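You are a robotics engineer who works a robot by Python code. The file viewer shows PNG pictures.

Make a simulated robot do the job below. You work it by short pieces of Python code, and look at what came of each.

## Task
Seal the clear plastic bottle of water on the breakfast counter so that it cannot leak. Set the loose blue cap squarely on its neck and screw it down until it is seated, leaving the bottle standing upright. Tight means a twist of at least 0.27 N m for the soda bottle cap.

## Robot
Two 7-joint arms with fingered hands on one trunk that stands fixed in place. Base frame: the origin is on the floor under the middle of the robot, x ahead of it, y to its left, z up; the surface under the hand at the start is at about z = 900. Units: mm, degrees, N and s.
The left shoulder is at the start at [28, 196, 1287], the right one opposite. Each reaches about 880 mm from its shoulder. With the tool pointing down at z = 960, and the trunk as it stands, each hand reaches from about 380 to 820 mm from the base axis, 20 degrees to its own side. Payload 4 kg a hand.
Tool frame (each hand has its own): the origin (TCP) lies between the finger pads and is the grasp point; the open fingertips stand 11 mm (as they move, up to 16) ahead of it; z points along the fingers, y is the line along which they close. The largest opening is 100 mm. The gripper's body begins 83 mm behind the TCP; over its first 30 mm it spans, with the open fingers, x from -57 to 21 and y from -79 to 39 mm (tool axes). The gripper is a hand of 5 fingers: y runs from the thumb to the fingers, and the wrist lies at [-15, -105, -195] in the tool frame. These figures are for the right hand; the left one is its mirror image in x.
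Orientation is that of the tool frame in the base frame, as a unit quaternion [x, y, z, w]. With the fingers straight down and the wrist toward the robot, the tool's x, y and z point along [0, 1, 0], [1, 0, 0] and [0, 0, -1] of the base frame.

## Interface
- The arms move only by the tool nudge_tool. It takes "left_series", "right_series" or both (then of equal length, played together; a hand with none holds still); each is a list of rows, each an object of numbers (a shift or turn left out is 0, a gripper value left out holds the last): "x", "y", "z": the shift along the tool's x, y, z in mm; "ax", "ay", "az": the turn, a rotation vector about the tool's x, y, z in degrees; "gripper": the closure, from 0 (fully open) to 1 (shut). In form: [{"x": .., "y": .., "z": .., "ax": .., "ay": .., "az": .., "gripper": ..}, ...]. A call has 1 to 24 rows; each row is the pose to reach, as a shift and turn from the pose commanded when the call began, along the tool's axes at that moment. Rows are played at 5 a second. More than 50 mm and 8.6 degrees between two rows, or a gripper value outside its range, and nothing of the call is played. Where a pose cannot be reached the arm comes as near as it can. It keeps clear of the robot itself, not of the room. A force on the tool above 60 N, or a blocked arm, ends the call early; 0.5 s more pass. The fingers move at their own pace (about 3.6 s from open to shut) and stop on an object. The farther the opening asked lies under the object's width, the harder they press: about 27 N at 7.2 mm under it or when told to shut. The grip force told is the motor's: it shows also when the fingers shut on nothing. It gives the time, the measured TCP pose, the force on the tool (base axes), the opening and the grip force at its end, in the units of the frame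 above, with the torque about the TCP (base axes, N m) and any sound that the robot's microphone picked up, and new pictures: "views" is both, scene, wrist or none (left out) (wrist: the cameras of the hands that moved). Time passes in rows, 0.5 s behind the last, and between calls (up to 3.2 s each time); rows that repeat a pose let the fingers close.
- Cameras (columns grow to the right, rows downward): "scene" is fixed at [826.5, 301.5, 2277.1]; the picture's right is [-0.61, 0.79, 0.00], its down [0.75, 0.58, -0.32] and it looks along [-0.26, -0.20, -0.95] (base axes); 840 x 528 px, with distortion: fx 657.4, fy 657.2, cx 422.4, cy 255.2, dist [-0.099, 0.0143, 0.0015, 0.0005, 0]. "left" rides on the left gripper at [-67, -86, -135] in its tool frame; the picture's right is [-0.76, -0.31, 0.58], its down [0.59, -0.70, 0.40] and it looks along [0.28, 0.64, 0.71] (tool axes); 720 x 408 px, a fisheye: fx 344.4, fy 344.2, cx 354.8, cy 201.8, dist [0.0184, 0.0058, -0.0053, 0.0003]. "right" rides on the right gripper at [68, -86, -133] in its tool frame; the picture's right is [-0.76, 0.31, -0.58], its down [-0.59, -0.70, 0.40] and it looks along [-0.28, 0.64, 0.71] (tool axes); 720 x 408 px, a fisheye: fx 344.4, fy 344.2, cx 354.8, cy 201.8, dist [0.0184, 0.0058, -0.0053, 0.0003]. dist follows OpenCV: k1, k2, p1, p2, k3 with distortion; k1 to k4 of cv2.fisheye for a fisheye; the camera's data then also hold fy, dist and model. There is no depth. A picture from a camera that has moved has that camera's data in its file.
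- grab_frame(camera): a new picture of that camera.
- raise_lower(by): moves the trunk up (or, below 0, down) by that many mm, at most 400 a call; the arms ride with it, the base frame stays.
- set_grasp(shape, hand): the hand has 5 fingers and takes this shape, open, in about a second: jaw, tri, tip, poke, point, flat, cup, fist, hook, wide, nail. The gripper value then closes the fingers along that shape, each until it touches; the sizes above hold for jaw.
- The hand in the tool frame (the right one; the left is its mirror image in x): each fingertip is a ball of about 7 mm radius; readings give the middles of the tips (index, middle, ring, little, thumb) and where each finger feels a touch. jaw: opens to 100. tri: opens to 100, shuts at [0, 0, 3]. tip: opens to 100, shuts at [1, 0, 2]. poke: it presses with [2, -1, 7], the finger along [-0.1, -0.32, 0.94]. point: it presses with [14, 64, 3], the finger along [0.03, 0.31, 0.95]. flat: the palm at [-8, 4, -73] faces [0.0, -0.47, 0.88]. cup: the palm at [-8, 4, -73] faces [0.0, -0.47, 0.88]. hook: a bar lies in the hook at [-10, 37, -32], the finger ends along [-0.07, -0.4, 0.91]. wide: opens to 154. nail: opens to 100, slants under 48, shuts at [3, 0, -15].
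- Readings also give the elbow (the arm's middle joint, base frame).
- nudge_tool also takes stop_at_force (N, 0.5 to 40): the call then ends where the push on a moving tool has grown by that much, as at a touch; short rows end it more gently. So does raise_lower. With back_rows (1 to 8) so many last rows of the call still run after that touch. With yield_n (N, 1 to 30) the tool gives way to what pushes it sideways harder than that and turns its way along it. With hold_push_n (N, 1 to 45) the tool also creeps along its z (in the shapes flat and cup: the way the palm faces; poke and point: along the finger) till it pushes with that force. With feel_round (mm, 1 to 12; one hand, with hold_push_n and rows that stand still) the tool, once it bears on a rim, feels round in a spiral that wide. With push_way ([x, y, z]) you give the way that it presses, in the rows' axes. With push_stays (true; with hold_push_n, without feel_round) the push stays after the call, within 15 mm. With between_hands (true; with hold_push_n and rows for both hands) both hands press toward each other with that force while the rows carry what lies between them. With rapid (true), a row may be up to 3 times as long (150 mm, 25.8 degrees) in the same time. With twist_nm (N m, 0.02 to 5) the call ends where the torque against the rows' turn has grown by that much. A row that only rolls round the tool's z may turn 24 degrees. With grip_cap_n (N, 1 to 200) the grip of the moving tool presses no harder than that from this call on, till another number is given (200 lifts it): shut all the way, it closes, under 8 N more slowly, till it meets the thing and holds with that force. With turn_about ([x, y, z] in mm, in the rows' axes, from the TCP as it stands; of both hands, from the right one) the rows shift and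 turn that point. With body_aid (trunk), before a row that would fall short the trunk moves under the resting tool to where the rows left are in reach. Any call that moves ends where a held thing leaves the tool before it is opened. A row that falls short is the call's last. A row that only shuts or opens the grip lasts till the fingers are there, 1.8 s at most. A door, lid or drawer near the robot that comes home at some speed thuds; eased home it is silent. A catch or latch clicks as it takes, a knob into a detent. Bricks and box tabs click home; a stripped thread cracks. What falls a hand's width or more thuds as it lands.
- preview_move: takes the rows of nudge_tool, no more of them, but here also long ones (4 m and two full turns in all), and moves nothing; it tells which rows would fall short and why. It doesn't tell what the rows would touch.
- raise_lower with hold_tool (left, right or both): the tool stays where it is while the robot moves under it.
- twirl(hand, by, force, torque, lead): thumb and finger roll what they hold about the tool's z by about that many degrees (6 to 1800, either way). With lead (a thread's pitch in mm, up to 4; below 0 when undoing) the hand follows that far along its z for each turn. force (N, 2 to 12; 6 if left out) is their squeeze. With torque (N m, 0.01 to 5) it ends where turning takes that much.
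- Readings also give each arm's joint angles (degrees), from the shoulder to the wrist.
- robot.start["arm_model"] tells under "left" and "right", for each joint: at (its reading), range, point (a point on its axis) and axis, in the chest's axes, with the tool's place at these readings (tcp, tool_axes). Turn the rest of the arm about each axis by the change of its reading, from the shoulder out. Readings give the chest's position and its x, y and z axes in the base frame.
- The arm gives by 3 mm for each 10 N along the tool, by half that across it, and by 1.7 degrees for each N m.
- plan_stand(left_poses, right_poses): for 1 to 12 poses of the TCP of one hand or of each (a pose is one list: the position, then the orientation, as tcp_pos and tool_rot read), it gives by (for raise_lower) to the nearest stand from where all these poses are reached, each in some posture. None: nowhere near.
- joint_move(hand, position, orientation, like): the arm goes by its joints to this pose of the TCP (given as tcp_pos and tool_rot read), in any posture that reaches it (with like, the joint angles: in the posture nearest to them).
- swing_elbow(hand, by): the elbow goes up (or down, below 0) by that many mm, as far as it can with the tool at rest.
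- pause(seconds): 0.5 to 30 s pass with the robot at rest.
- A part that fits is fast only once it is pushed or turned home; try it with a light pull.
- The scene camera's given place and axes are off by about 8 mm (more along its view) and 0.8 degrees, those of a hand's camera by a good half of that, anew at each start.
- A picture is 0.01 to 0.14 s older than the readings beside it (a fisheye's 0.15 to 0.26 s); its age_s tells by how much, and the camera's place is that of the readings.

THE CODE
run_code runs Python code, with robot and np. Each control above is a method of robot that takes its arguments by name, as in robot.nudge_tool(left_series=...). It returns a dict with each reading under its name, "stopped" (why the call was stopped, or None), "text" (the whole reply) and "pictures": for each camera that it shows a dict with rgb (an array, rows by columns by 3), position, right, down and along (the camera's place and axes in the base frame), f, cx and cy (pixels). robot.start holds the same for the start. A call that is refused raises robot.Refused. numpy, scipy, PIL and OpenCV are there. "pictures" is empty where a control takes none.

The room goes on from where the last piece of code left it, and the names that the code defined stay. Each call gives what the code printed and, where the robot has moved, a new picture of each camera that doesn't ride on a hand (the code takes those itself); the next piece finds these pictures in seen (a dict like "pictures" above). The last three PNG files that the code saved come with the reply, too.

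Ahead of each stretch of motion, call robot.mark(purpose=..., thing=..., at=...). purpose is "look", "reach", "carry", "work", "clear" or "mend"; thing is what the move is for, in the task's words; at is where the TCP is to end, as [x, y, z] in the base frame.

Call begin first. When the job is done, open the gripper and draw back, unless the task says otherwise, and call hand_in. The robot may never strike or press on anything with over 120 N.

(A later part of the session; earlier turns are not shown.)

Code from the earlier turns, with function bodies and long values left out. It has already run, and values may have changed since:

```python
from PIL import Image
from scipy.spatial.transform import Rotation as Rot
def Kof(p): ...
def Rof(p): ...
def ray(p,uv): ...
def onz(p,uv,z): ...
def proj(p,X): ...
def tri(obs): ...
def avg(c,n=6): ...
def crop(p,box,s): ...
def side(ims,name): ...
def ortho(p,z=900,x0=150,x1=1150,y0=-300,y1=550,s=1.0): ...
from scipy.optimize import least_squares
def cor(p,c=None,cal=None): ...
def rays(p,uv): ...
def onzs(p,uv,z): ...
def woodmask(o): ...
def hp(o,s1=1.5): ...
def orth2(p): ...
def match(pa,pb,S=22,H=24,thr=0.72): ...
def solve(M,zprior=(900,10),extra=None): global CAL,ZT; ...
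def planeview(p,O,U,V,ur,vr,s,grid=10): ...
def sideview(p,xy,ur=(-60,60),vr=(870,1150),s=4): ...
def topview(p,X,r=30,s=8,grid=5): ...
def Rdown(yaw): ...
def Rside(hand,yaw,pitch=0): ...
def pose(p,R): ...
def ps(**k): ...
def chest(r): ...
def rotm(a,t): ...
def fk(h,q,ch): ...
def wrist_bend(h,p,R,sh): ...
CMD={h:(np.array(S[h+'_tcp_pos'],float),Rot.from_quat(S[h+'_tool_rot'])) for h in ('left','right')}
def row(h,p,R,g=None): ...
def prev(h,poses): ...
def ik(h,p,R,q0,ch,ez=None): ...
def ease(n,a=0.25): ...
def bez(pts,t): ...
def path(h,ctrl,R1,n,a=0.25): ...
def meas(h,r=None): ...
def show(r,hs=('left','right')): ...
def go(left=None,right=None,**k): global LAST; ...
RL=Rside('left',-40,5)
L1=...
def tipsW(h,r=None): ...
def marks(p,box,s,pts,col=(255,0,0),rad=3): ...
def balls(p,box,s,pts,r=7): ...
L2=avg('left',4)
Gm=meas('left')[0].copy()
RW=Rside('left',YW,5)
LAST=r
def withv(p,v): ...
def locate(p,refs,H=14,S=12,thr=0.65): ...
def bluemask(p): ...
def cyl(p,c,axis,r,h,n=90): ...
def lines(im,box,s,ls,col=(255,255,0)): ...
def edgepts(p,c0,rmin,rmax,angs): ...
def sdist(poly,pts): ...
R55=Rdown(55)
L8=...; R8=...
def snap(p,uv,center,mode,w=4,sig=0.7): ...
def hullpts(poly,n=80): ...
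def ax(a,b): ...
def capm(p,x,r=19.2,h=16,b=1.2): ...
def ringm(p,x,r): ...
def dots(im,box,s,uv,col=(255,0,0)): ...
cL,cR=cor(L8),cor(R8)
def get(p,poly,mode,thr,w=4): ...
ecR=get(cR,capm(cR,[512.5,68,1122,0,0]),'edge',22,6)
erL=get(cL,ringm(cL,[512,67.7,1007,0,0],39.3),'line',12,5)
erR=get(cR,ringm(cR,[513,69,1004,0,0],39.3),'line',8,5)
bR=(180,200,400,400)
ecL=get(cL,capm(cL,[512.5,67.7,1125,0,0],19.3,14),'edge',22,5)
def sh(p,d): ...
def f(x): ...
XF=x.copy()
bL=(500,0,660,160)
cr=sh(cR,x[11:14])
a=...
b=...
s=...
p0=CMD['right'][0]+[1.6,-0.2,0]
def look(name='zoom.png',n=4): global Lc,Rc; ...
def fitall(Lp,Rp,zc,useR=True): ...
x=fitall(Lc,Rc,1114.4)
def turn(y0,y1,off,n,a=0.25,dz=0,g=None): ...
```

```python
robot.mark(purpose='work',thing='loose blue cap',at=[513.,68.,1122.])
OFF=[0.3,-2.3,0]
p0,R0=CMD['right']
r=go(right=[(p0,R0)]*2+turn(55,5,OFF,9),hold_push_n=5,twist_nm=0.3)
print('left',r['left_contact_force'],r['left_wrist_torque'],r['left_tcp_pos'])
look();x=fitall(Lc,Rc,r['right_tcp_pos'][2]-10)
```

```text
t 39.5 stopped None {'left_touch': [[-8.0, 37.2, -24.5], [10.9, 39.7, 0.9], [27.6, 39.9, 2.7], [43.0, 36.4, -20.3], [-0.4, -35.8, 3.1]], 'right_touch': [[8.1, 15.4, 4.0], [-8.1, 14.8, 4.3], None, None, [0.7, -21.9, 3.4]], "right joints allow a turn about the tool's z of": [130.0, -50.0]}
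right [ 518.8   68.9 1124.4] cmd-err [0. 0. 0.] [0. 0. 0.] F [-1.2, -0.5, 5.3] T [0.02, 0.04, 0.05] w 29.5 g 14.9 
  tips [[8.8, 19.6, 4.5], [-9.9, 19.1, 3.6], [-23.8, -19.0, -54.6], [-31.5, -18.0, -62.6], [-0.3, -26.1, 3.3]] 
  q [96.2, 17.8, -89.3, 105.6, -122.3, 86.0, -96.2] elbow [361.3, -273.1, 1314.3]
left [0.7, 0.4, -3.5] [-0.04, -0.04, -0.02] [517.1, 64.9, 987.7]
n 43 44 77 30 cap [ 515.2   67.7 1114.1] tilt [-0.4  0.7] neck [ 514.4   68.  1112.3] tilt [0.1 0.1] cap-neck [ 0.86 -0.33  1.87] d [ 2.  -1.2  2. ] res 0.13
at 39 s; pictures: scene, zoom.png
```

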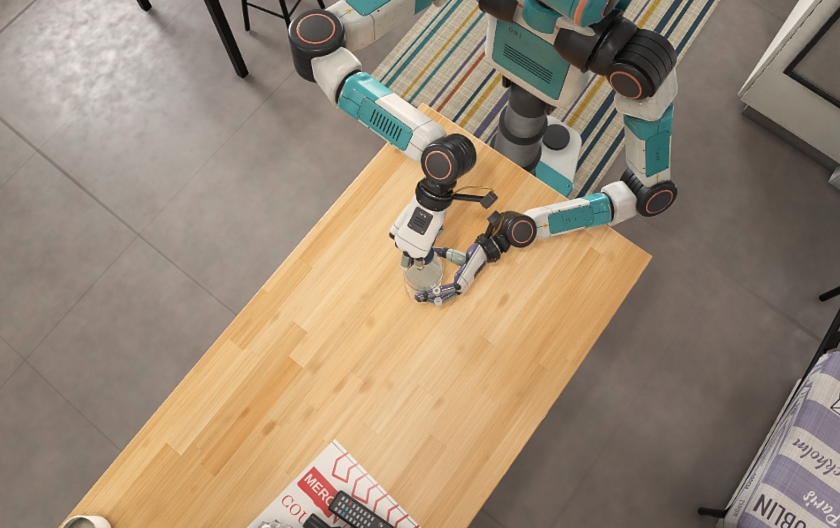

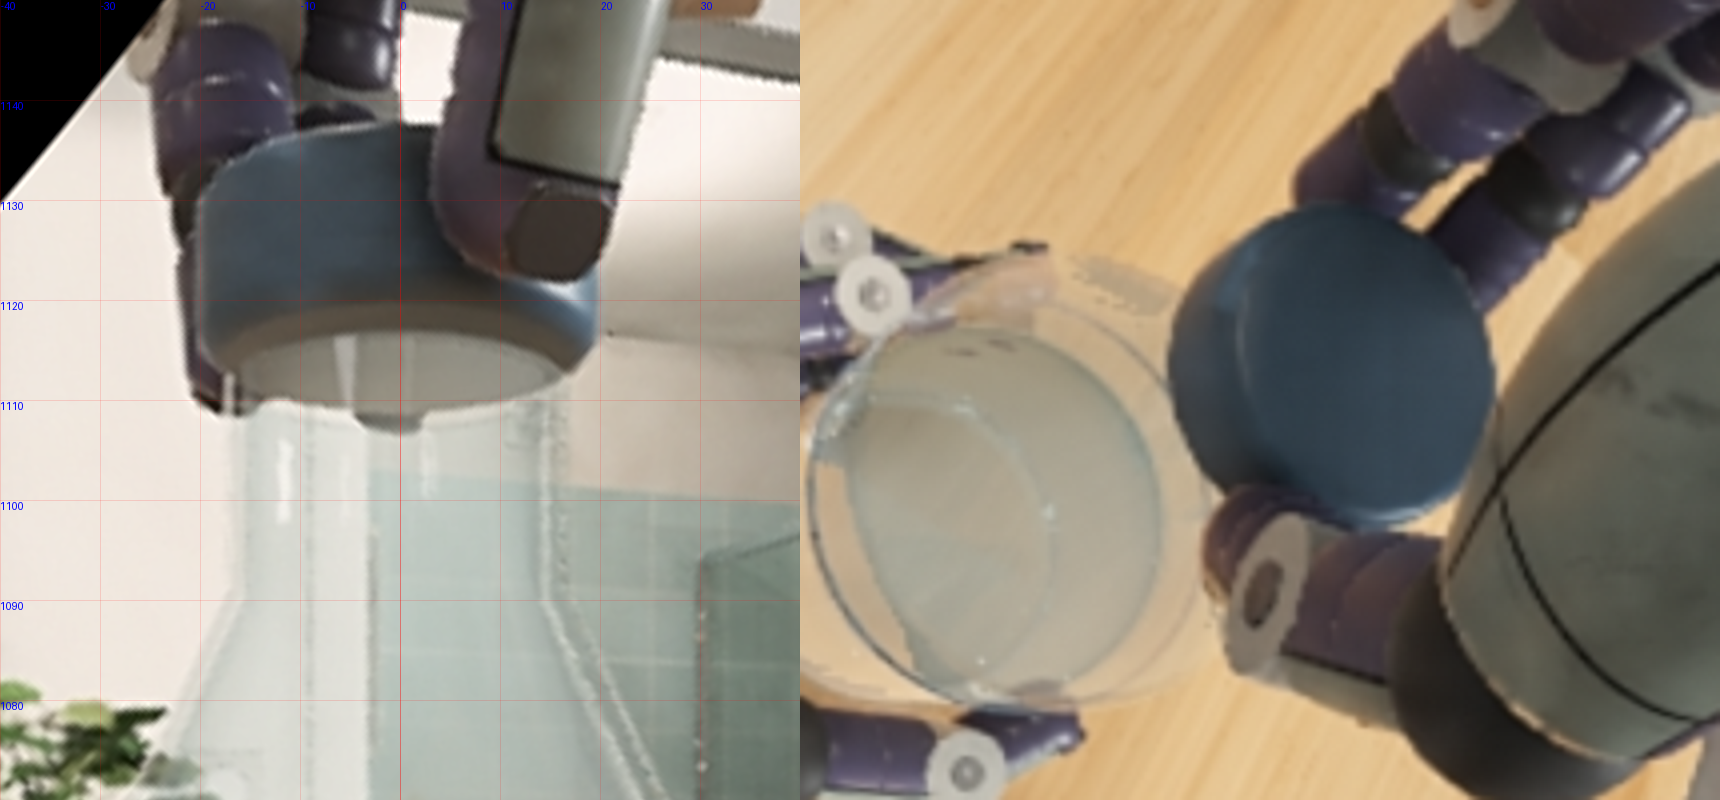

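```python
r=go(right=turn(5,-62,OFF,11),hold_push_n=5,twist_nm=0.3)
print('left',r['left_contact_force'],r['left_wrist_torque'],r['left_tcp_pos'])
look();x=fitall(Lc,Rc,r['right_tcp_pos'][2]-10)
```

```text
t 42.0 stopped None {'left_touch': [[-8.5, 37.4, -24.9], [12.1, 40.2, 1.1], [28.2, 39.6, 1.6], [42.7, 36.4, -20.7], [-0.2, -36.0, 3.3]], 'right_touch': [[7.8, 15.9, 3.7], [-8.0, 14.9, 4.2], None, None, [-0.3, -22.0, 3.8]], "right joints allow a turn about the tool's z of": [70.0, -120.0]}
right [ 516.5   67.3 1123.4] cmd-err [0. 0. 0.] [0. 0. 0.] F [-1.7, 0.5, 4.1] T [0.02, 0.0, 0.05] w 29.5 g 14.8 
  tips [[8.8, 19.6, 4.5], [-9.9, 19.1, 3.6], [-23.8, -19.0, -54.6], [-31.5, -18.0, -62.6], [-0.3, -26.1, 3.3]] 
  q [98.7, -1.6, -93.0, 80.6, -106.8, 117.2, -41.9] elbow [363.6, -155.7, 1328.3]
left [1.5, -0.6, -2.6] [0.02, -0.04, -0.03] [517.3, 64.8, 987.8]
n 42 53 77 35 cap [ 515.    67.4 1113.8] tilt [ 0.5 -0.4] neck [ 514.2   67.8 1112.3] tilt [-0.   0.1] cap-neck [ 0.8 -0.4  1.5] d [ 1.5 -2.8  2.5] res 0.14
at 42 s; pictures: scene, zoom.png
```

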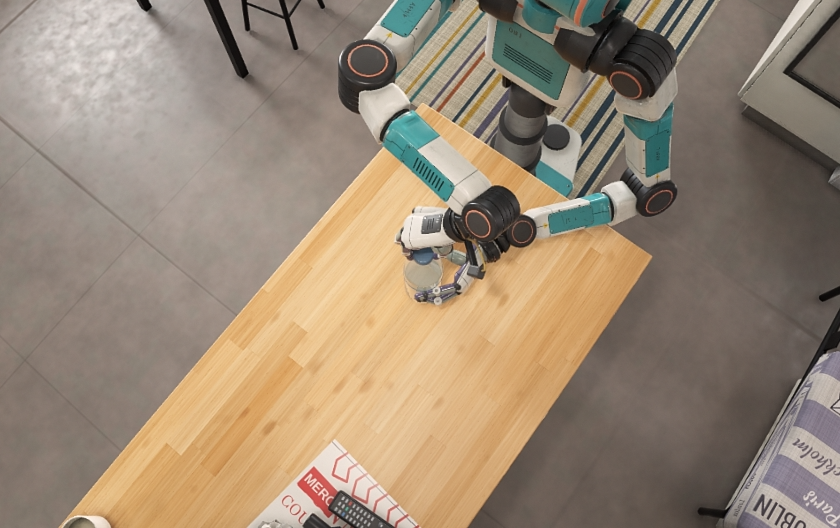

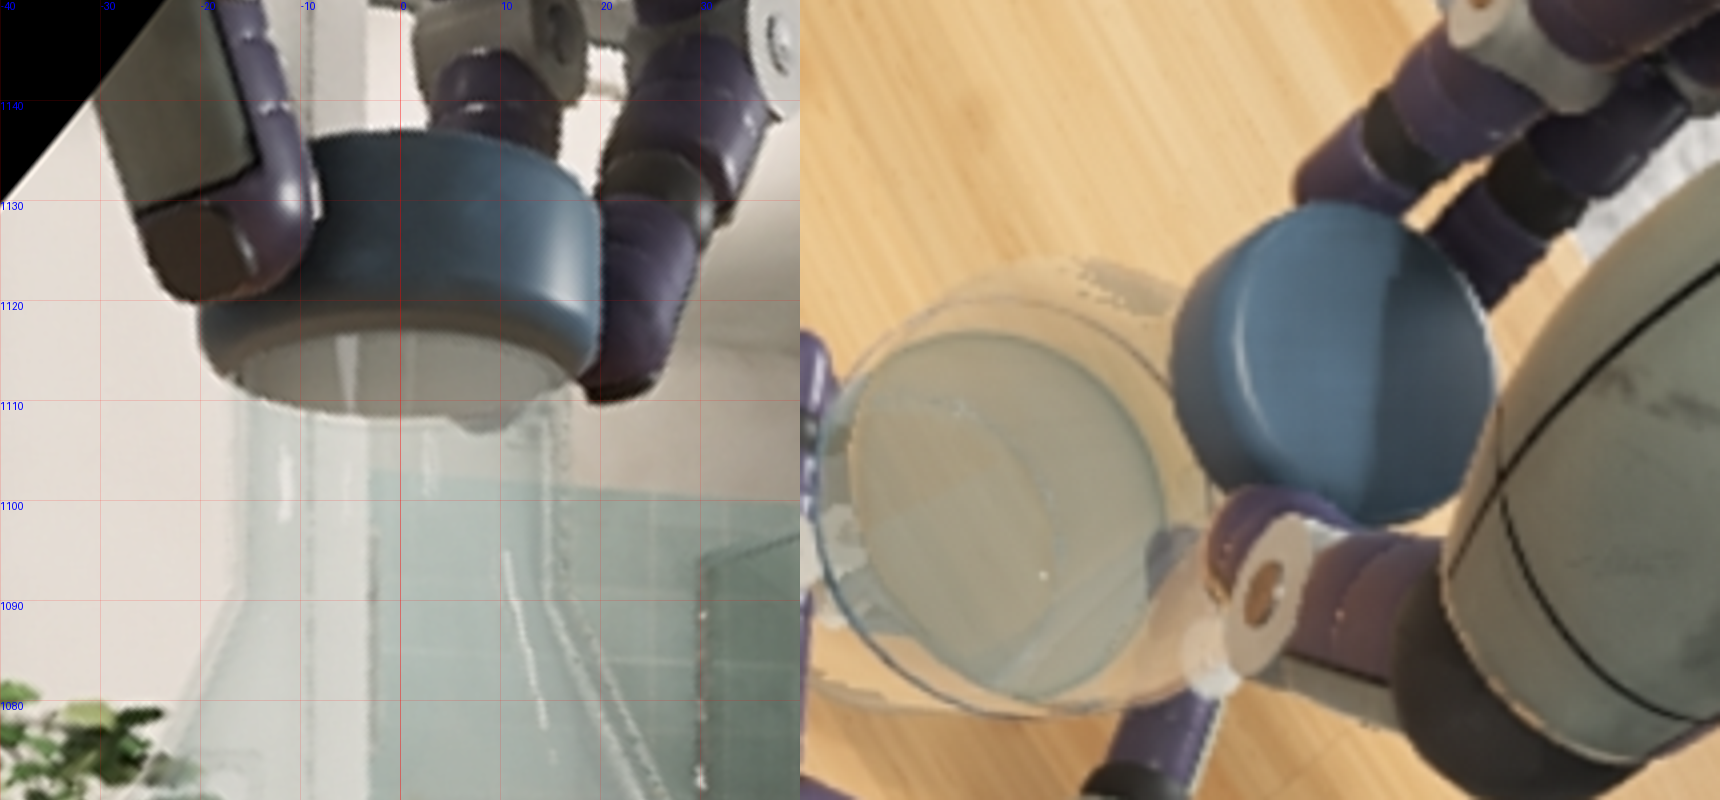

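```python
def rewind(deg,up=0.9,cap=25,n=10):
    global LAST
    rows=[dict(z=-up),dict(z=-up,gripper=0.5)]+[dict(z=-up,az=float(-deg*s)) for s in ease(n,0.3)]
    rows+=[dict(rows[-1]),dict(rows[-1],gripper=1.0)]
    r=robot.nudge_tool(right_series=rows,turn_about=[float(v) for v in OFF],grip_cap_n=cap);LAST=r;CMD['right']=meas('right');show(r,['right']);return r
r=rewind(117)
print('left',r['left_contact_force'],r['left_wrist_torque'],r['left_tcp_pos'])
print((meas('right')[1]*Rdown(0).inv()).as_euler('zyx',degrees=True))
look();x=fitall(Lc,Rc,r['right_tcp_pos'][2]-10)
```

```text
t 47.5 stopped None {'left_mean force': [0.15, 0.09, -2.23], 'left_touch': [[-8.5, 37.3, -24.6], [11.5, 40.7, 0.0], [28.7, 39.6, 2.2], [42.9, 35.9, -19.3], [0.0, -36.3, 3.4]], 'right_mean force': [-0.09, -0.01, 0.03], 'right_touch': [[6.9, 16.8, 4.8], [-6.2, 16.2, 3.7], None, None, [0.3, -21.3, 2.8]], "right joints allow a turn about the tool's z of": [180.0, 0.0]}
right [ 516.1   69.  1123.3] cmd-err [0. 0. 0.] [0. 0. 0.] F [-1.1, -0.2, -0.2] T [0.0, 0.04, 0.0] w 27.4 g 25.1 
  tips [[8.8, 19.6, 4.5], [-9.6, 20.4, 2.4], [-23.2, -18.5, -45.7], [-31.3, -17.1, -54.9], [-1.4, -26.6, 3.3]] 
  q [102.4, 26.1, -97.9, 101.5, -96.7, 50.6, -154.8] elbow [346.1, -320.7, 1346.9]
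left [-0.6, -0.2, -3.1] [0.0, -0.04, 0.02] [517.3, 64.9, 987.8]
[55.1959297  -0.32811836 -0.10283911]
n 52 49 77 38 cap [ 515.2   67.7 1113.8] tilt [0.7 0.2] neck [ 514.7   68.  1112.4] tilt [0.1 0.2] cap-neck [ 0.54 -0.25  1.41] d [0.1 0.7 1.7] res 0.15
at 48 s; pictures: scene, zoom.png
```

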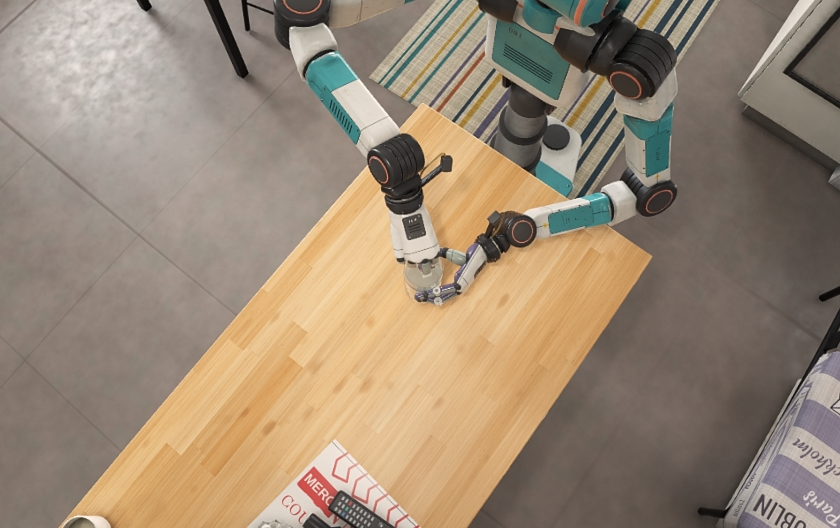

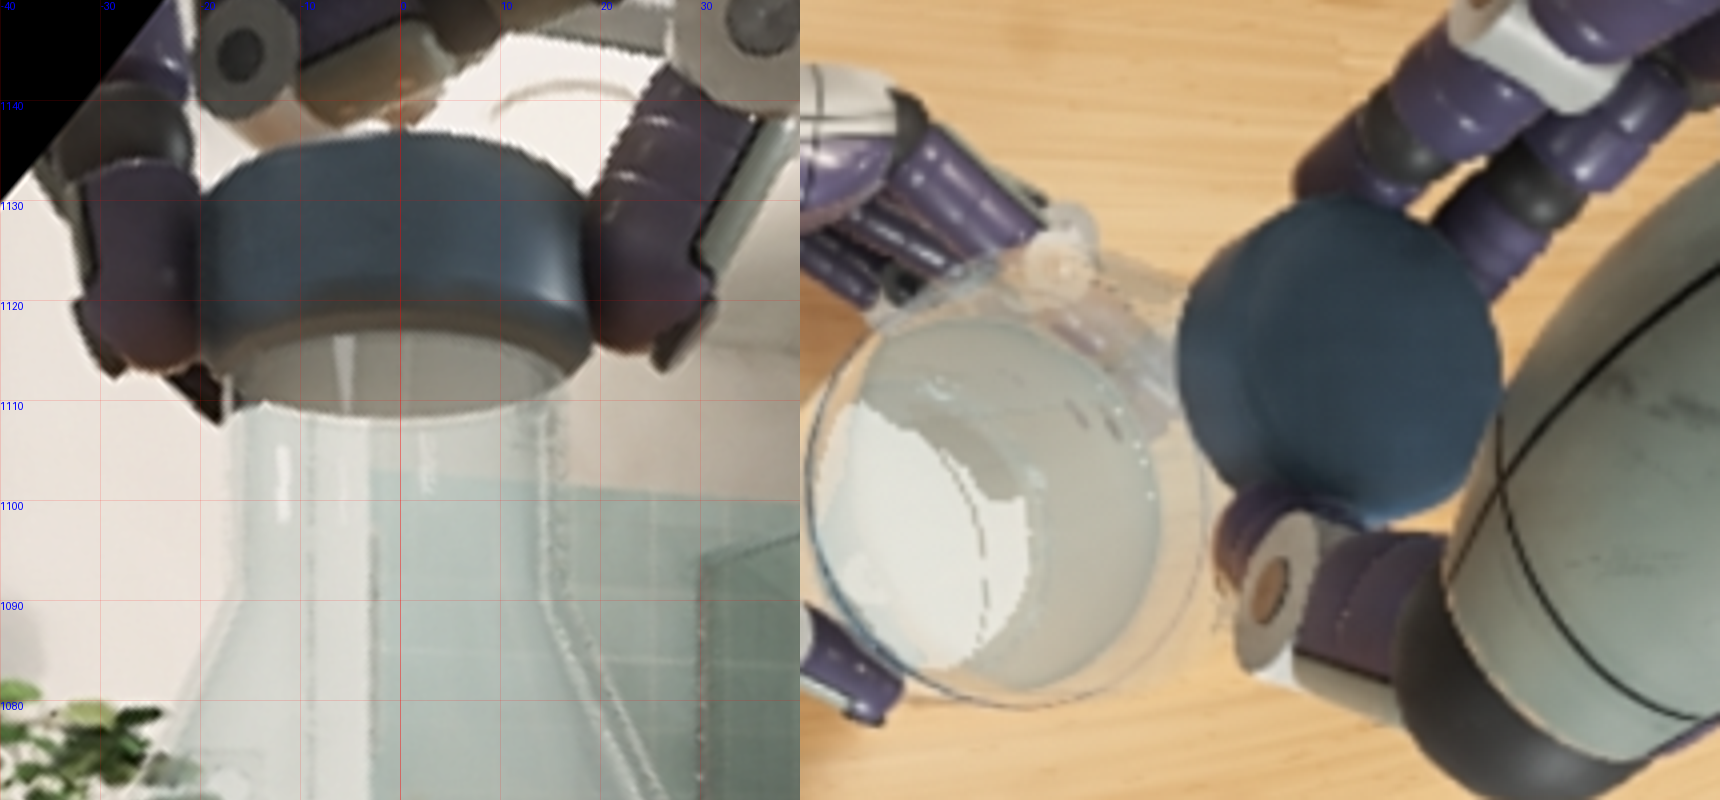

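```python
def screw(deg,n,tw,push=4,a=0.2):
    global LAST
    rows=[dict(az=float(deg*s)) for s in ease(n,a)]
    k=dict(hold_push_n=push) if push else {}
    r=robot.nudge_tool(right_series=rows,turn_about=[float(v) for v in OFF],twist_nm=tw,**k);LAST=r;CMD['right']=meas('right');show(r,['right'])
    print('left',r['left_contact_force'],r['left_wrist_torque'],r['left_tcp_pos'])
    print('yaw',(meas('right')[1]*Rdown(0).inv()).as_euler('zyx',degrees=True));return r
OFF=[-0.3,-2.0,0]
r=screw(112,20,0.25)
look();x=fitall(Lc,Rc,r['right_tcp_pos'][2]-9.6)
```

```text
t 51.8 stopped None {'left_touch': [[-8.0, 36.4, -24.9], [12.1, 39.7, 0.7], [28.6, 40.1, 1.8], [43.0, 36.4, -19.7], [0.0, -35.7, 3.0]], 'right_touch': [[6.5, 16.5, 3.6], [-6.9, 16.7, 4.1], None, None, [-0.3, -22.3, 2.7]], "right joints allow a turn about the tool's z of": [80.0, -120.0]}
right [ 517.9   69.6 1121.3] cmd-err [0. 0. 0.] [0. 0. 0.] F [-2.2, 0.4, 4.5] T [0.05, 0.08, 0.02] w 27.1 g 24.5 
  tips [[8.8, 19.6, 4.5], [-9.6, 19.2, 2.1], [-21.5, -18.4, -54.9], [-31.5, -17.7, -62.7], [-1.4, -26.6, 3.3]] 
  q [104.4, -1.2, -100.0, 82.7, -101.3, 109.4, -44.1] elbow [363.8, -159.1, 1357.4]
left [2.6, -0.4, -2.1] [-0.03, 0.03, -0.06] [517.6, 64.9, 987.9]
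yaw [-56.64553813  -0.06576656  -0.21952803]
n 34 16 77 12 cap [ 514.    68.2 1111.7] tilt [ 0.  -0.6] neck [ 515.7   67.9 1112.4] tilt [0.3 0.1] cap-neck [-1.75  0.33 -0.67] d [-0.2  0.2 -3.3] res 0.13
at 52 s; pictures: scene, zoom.png
```

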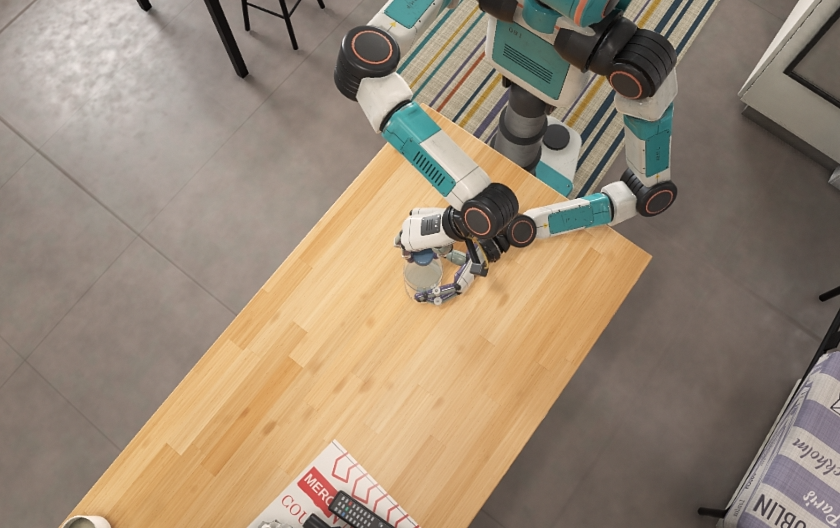

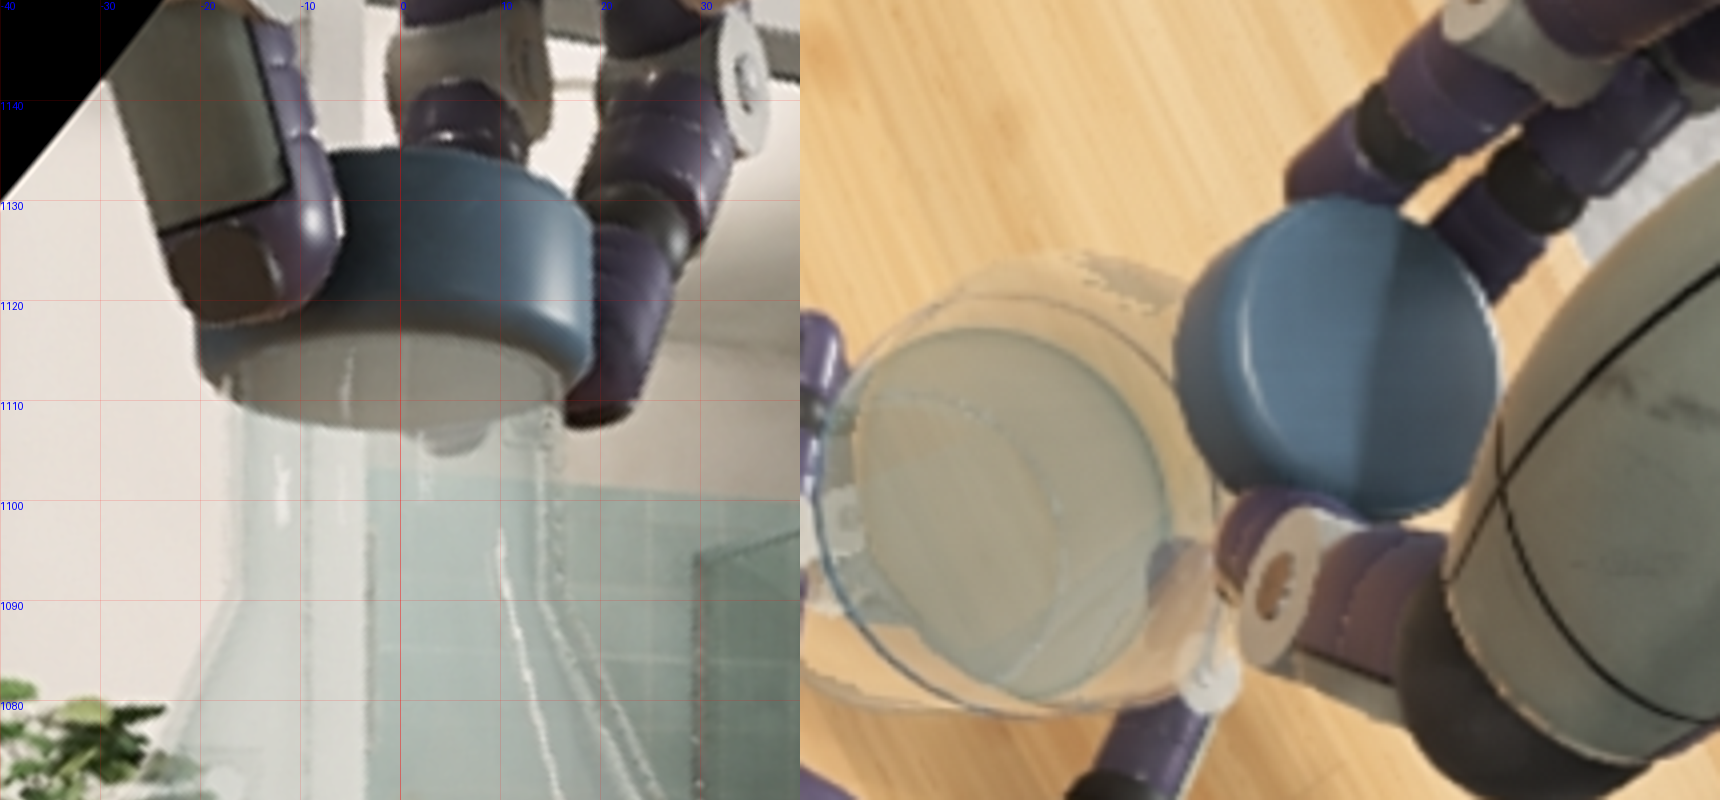

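```python
r=rewind(110,up=1.0)
r=screw(108,24,0.25,a=0.12)
look();x=fitall(Lc,Rc,r['right_tcp_pos'][2]-9.2)
```

```text
t 58.4 stopped None {'left_mean force': [-0.84, -0.24, -2.26], 'left_touch': [[-7.8, 35.2, -25.0], [11.1, 40.1, 1.0], [28.5, 40.5, 1.9], [42.7, 36.0, -20.2], [0.2, -36.2, 3.2]], 'right_mean force': [0.3, 0.2, 0.54], 'right_touch': [[7.2, 15.5, 3.6], [-7.3, 13.9, 3.8], None, None, [0.3, -21.9, 3.1]], "right joints allow a turn about the tool's z of": [180.0, -10.0]}
right [ 516.8   71.  1120.7] cmd-err [0. 0. 0.] [0. 0. 0.] F [1.5, 0.5, 2.6] T [0.0, -0.01, -0.04] w 27.7 g 24.7 
  tips [[8.8, 19.6, 4.5], [-9.2, 18.2, 2.6], [-23.2, -19.4, -54.0], [-31.3, -16.8, -62.1], [0.1, -26.7, 3.4]] 
  q [103.2, 25.9, -99.1, 102.1, -98.2, 50.3, -151.1] elbow [346.4, -321.1, 1348.7]
t 60.8 stopped stopped in row 8 (right hand): the torque grew by the amount asked; the commanded pose is now the measured one {'left_touch': [[-7.7, 36.8, -25.4], [11.2, 39.7, 0.4], [27.9, 39.7, 1.9], [43.7, 36.1, -19.9], [0.4, -36.3, 3.2]], 'right_touch': [[8.7, 15.7, 3.9], [-7.4, 13.7, 3.3], None, None, [-1.6, -22.2, 3.2]], "right joints allow a turn about the tool's z of": [150.0, -40.0], 'stopped in row 8 (right hand)': 'the torque grew by the amount asked; the commanded pose is now the measured one'}
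right [ 517.7   69.1 1120.7] cmd-err [0. 0. 0.] [0. 0. 0.] F [1.0, -0.1, 0.8] T [-0.03, 0.03, 0.26] w 26.6 g 24.4 
  tips [[9.5, 19.6, 3.4], [-9.8, 18.1, 3.0], [-23.3, -20.1, -55.0], [-31.6, -16.4, -63.0], [-2.9, -27.1, 1.6]] 
  q [105.9, 21.4, -101.2, 106.8, -114.5, 64.4, -109.9] elbow [347.0, -295.5, 1364.3]
left [1.3, -1.3, -2.7] [0.0, -0.13, -0.25] [517.0, 64.5, 987.7]
yaw [24.08170201 -0.35081361 -0.09088494]
n 39 49 78 36 cap [ 513.7   66.8 1112.3] tilt [0.1 0.2] neck [ 513.1   67.2 1112.3] tilt [-0.4  0.1] cap-neck [ 0.59 -0.38 -0.05] d [ 1.4 -1.1  2.2] res 0.17
at 61 s; pictures: scene, zoom.png
```

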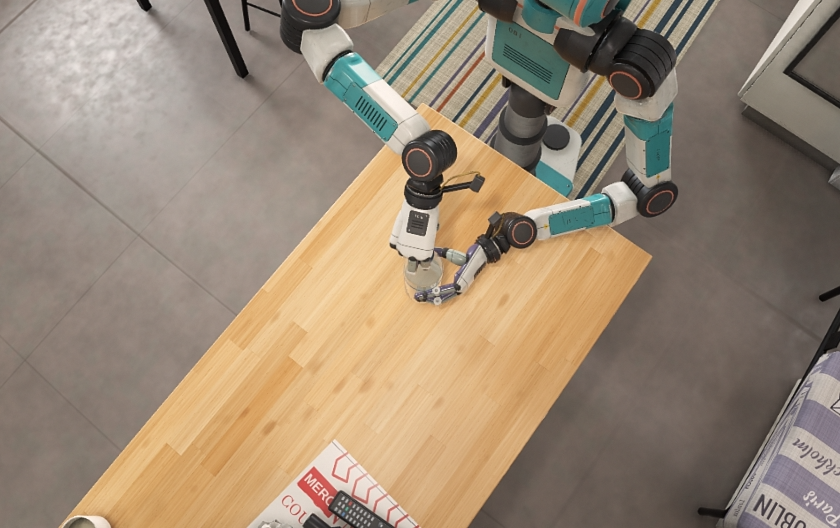

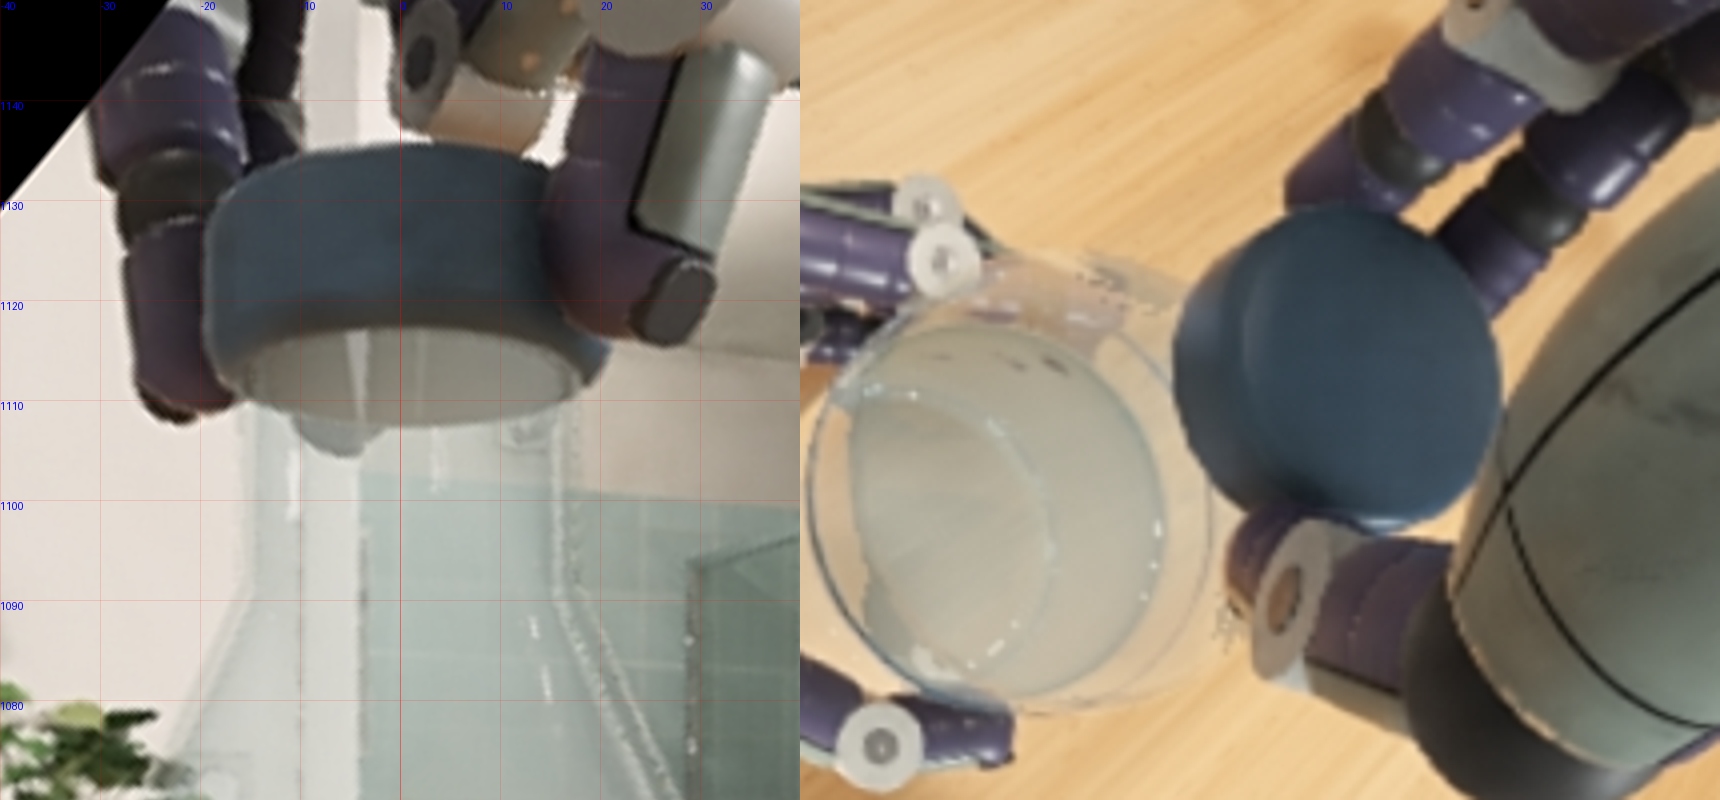

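```python
r=screw(24,16,0.14,a=0.05)
look();x=fitall(Lc,Rc,1112.3)
```

```text
t 63.0 stopped stopped in row 5 (right hand): the torque grew by the amount asked; the commanded pose is now the measured one {'left_touch': [[-7.7, 36.6, -25.1], [11.3, 40.0, 0.9], [27.1, 39.8, 2.3], [43.0, 36.3, -19.9], [0.1, -36.1, 3.1]], 'right_touch': [[8.3, 14.7, 3.8], [-8.8, 13.3, 2.2], None, None, [-0.5, -23.7, 3.8]], "right joints allow a turn about the tool's z of": [150.0, -40.0], 'stopped in row 5 (right hand)': 'the torque grew by the amount asked; the commanded pose is now the measured one'}
right [ 518.1   68.9 1120.9] cmd-err [0. 0. 0.] [0. 0. 0.] F [-0.2, -1.5, 0.8] T [-0.03, 0.04, 0.35] w 26.0 g 25.6 
  tips [[9.5, 19.6, 3.4], [-9.8, 17.0, 3.1], [-23.3, -20.1, -55.0], [-31.6, -16.4, -63.0], [0.3, -27.2, 2.6]] 
  q [106.2, 20.1, -101.3, 106.5, -115.2, 67.8, -104.4] elbow [350.5, -284.9, 1364.2]
left [1.3, 0.6, -4.5] [-0.12, -0.07, -0.39] [516.1, 64.0, 988.5]
yaw [18.80450034 -0.11966981 -0.22661704]
n 36 45 75 30 cap [ 513.9   68.  1111.7] tilt [0.4 0.6] neck [ 513.4   68.3 1112.1] tilt [-0.1  0.4] cap-neck [ 0.48 -0.29 -0.4 ] d [ 1.7 -1.6  1.4] res 0.14
at 63 s; pictures: scene, zoom.png
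```

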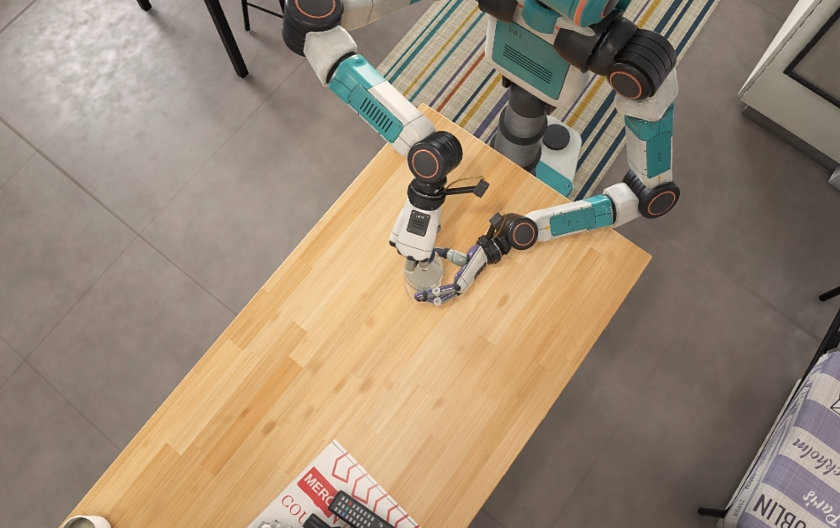

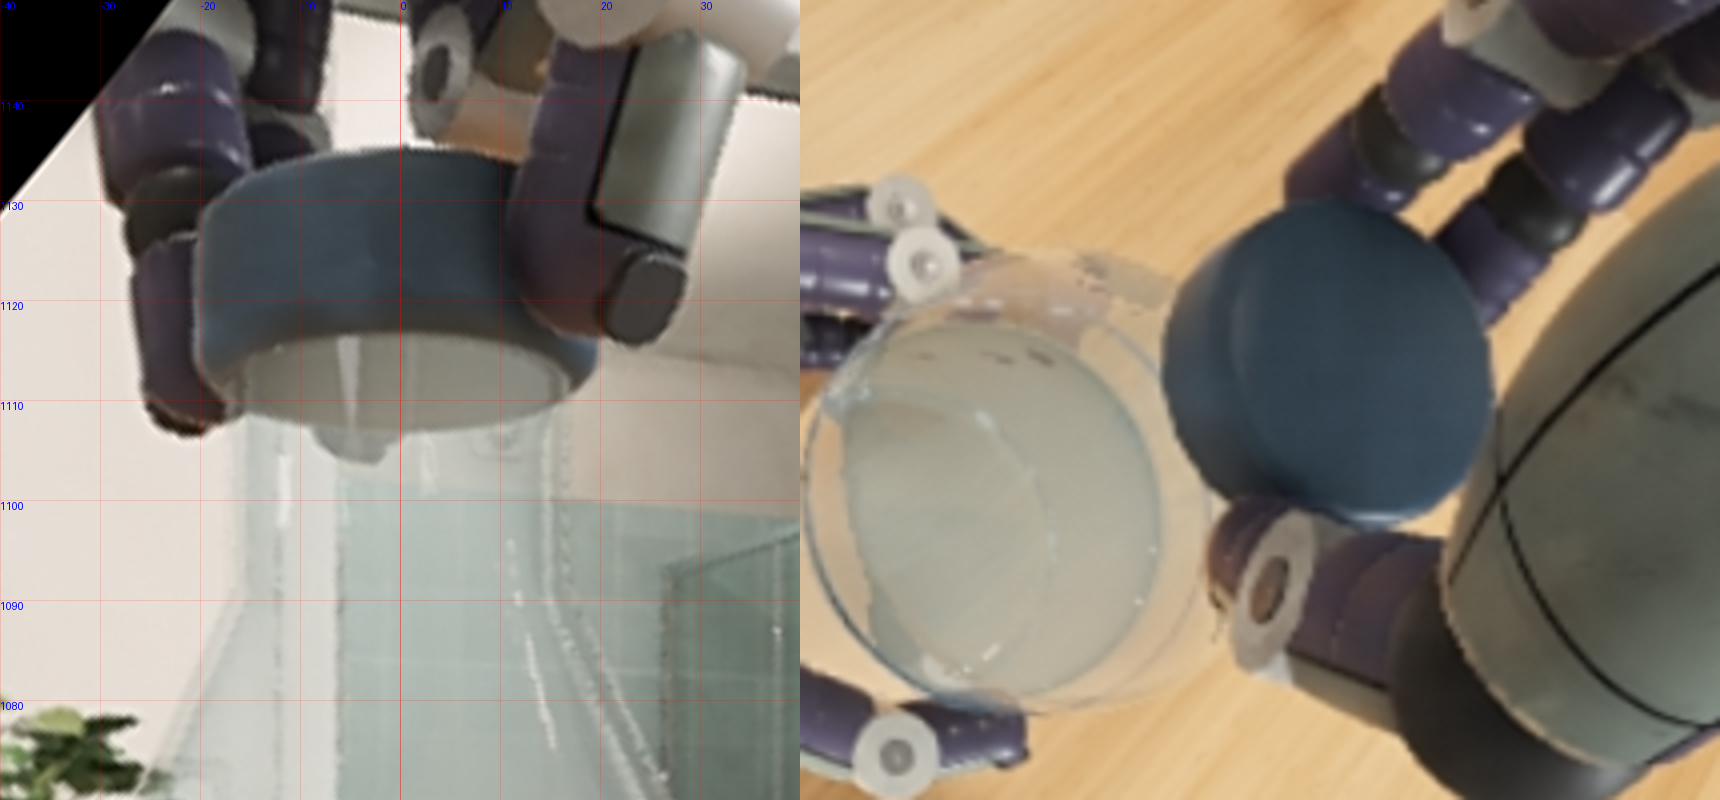

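```python
p0,R0=CMD['right'];T=np.array([470,-80,1210.])
robot.mark(purpose='clear',thing='loose blue cap',at=[float(v) for v in T])
pr=[(p0,R0,0.42)]+[(p,R,0.42*max(0,1-i/9)) for i,(p,R) in enumerate(path('right',[p0+[0,0,70],p0+[-5,-20,95],T],R0,11,a=0.35))]
r=go(right=pr)
print('left',r['left_contact_force'],r['left_wrist_torque'],r['left_tcp_pos'],r['left_grip_width'],r['left_gripper_force'])
Lc=avg('left',4);Lc['cam']='left';Rc=avg('right',4);Rc['cam']='right'
side([sideview(cor(Lc),[514.1,67.6],(-40,40),(1070,1150),10),Image.fromarray(Rc['rgb'])],'zoom.png')
CMD['left']=(meas('left')[0],RW)
p0=CMD['left'][0];Gb=Gm+[0,1.5,0]
pl=path('left',[p0+[0,0,45],p0+[0,0,30],Gb+[0,0,30],Gb+[0,0,40],Gb+[0,0,6]],RL,18,a=0.4)
print(prev('left',pl))
```

```text
t 67.0 stopped None {'left_touch': [[-8.5, 37.4, -24.9], [11.5, 39.5, 1.1], [28.0, 40.0, 1.8], [44.4, 35.5, -20.3], [0.5, -35.4, 2.0]], "right joints allow a turn about the tool's z of": [320.0, -40.0]}
right [ 465.9  -77.7 1208.4] cmd-err [-4.1  2.3 -1.6] [ 0.19 -0.13 -0.73] F [0.0, -0.2, 0.2] T [0.03, 0.0, 0.03] w 99.4 g 0.0 
  tips [[8.7, 56.0, -0.3], [-8.0, 56.4, 4.1], [-22.9, -17.2, -41.4], [-33.2, -16.8, -48.8], [-0.2, -58.1, 3.0]] 
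  q [116.3, 47.1, -95.9, 124.8, -102.5, 72.4, -116.2] elbow [260.5, -429.1, 1390.7]
left [-0.5, -0.3, -1.9] [0.02, -0.01, 0.03] [516.3, 63.8, 988.4] 72.8 22.1
every row is in reach
left fingertips at the last pose, as now bent (base frame): [[818.0, 199.0, 1001.0], [815.0, 194.0, 984.0], [812.0, 197.0, 968.0], [798.0, 207.0, 954.0], [759.0, 129.0, 995.0]]
at 67 s; pictures: scene, zoom.png
```

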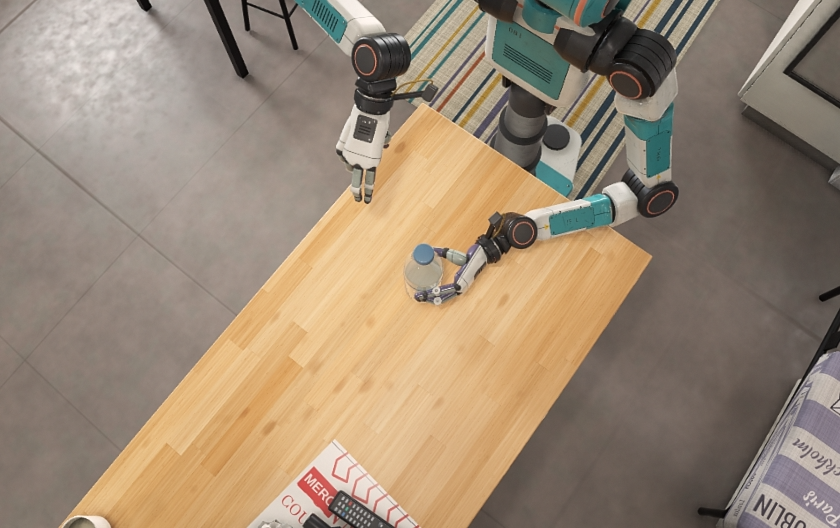

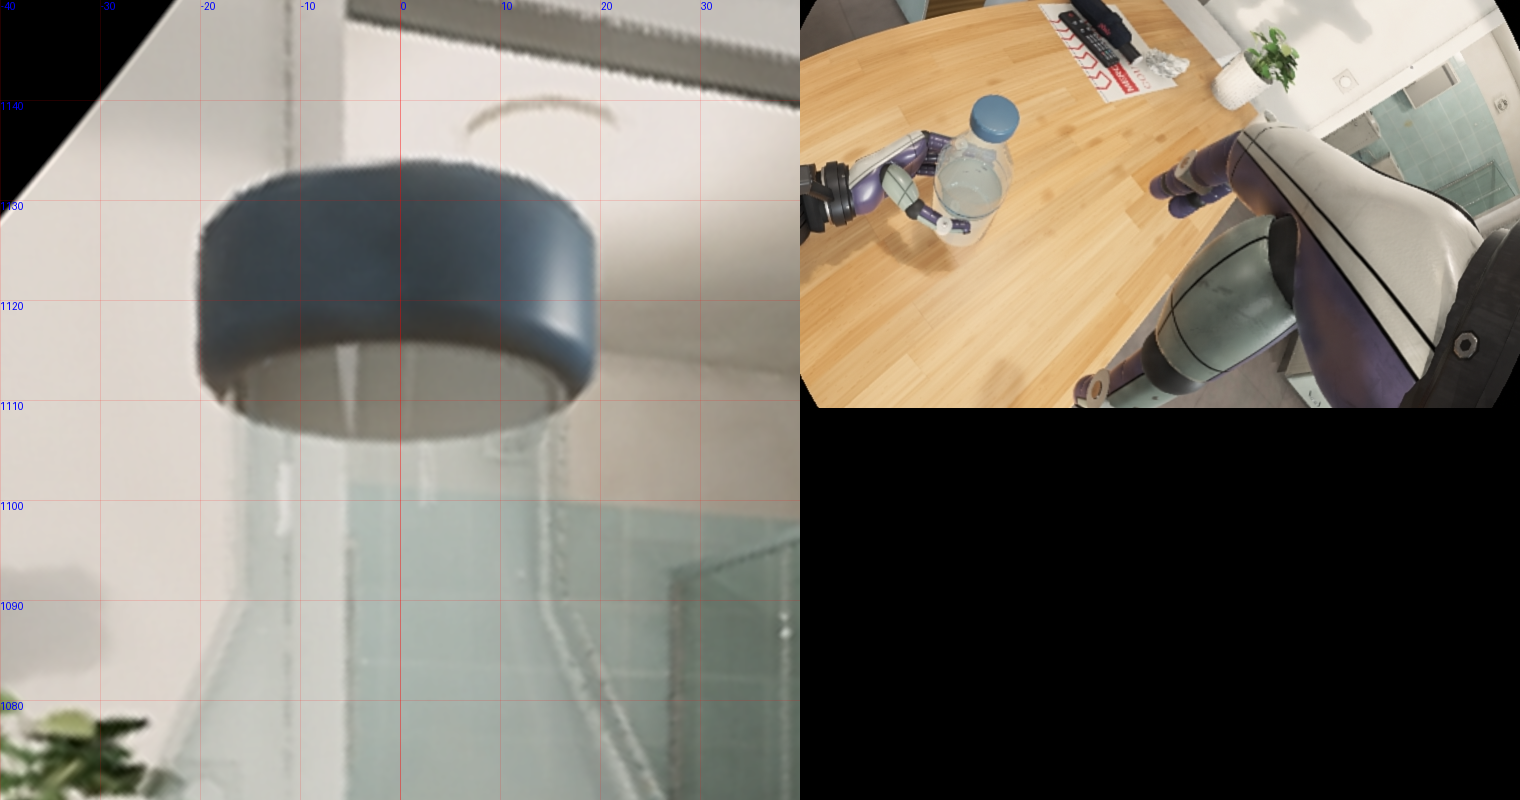

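```python
robot.mark(purpose='carry',thing='clear plastic bottle of water',at=[float(v) for v in Gb])
r=go(left=pl)
if not r['stopped']:
    p0=CMD['left'][0].copy()
    r=go(left=[(p0-[0,0,d],RL) for d in (2,3.5,5,6,7,8,9,10,11,12,13)],stop_at_force=5)
Lc=avg('left',4);Lc['cam']='left';Rc=avg('right',4);Rc['cam']='right'
side([sideview(cor(Lc),[776,168]),sideview(cor(Rc),[773,168])],'zoom.png')
```

```text
t 71.6 stopped None {'left_touch': [[-7.5, 37.0, -24.8], [13.1, 40.2, 1.2], [28.3, 40.3, 0.8], [44.2, 36.1, -21.8], [1.2, -35.6, 3.0]], "left joints allow a turn about the tool's z of": [40.0, -110.0]}
left [783.2 164.1 994.3] cmd-err [ 1.6 -1.5 -0.1] [-0.09 -0.38 -0.75] F [0.7, -0.2, -4.1] T [-0.03, -0.08, 0.02] w 72.8 g 22.3 
  tips [[-6.4, 49.7, 1.7], [10.9, 43.7, 3.4], [27.6, 44.9, 1.4], [43.3, 42.6, -15.7], [0.3, -40.4, 3.1]] 
  q [36.2, 11.1, -17.9, 59.3, -35.4, -6.9, 141.5] elbow [241.6, 252.4, 1025.3]
t 74.0 stopped stopped in row 10 (left hand): the force on the tool changed by as much as was asked; the commanded pose now lies on the row's line, as far along as the tool got {'left_touch': [[-8.4, 37.0, -25.3], [10.2, 40.0, 1.4], [26.4, 39.7, 1.9], [42.8, 35.9, -21.0], [0.1, -35.7, 3.0]], "left joints allow a turn about the tool's z of": [30.0, -110.0], 'stopped in row 10 (left hand)': "the force on the tool changed by as much as was asked; the commanded pose now lies on the row's line, as far along as the tool got"}
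left [783.7 162.1 988. ] cmd-err [0. 0. 0.] [0. 0. 0.] F [0.8, -0.1, -2.1] T [0.09, -0.01, -0.01] w 72.8 g 21.9 
  tips [[-6.4, 49.7, 1.7], [10.9, 43.7, 3.4], [27.6, 44.9, 1.4], [43.3, 42.6, -15.7], [-0.5, -41.0, 3.3]] 
  q [36.1, 9.5, -15.6, 57.7, -37.0, -5.1, 140.4] elbow [243.3, 245.1, 1021.9]
at 74 s; pictures: scene, zoom.png
```

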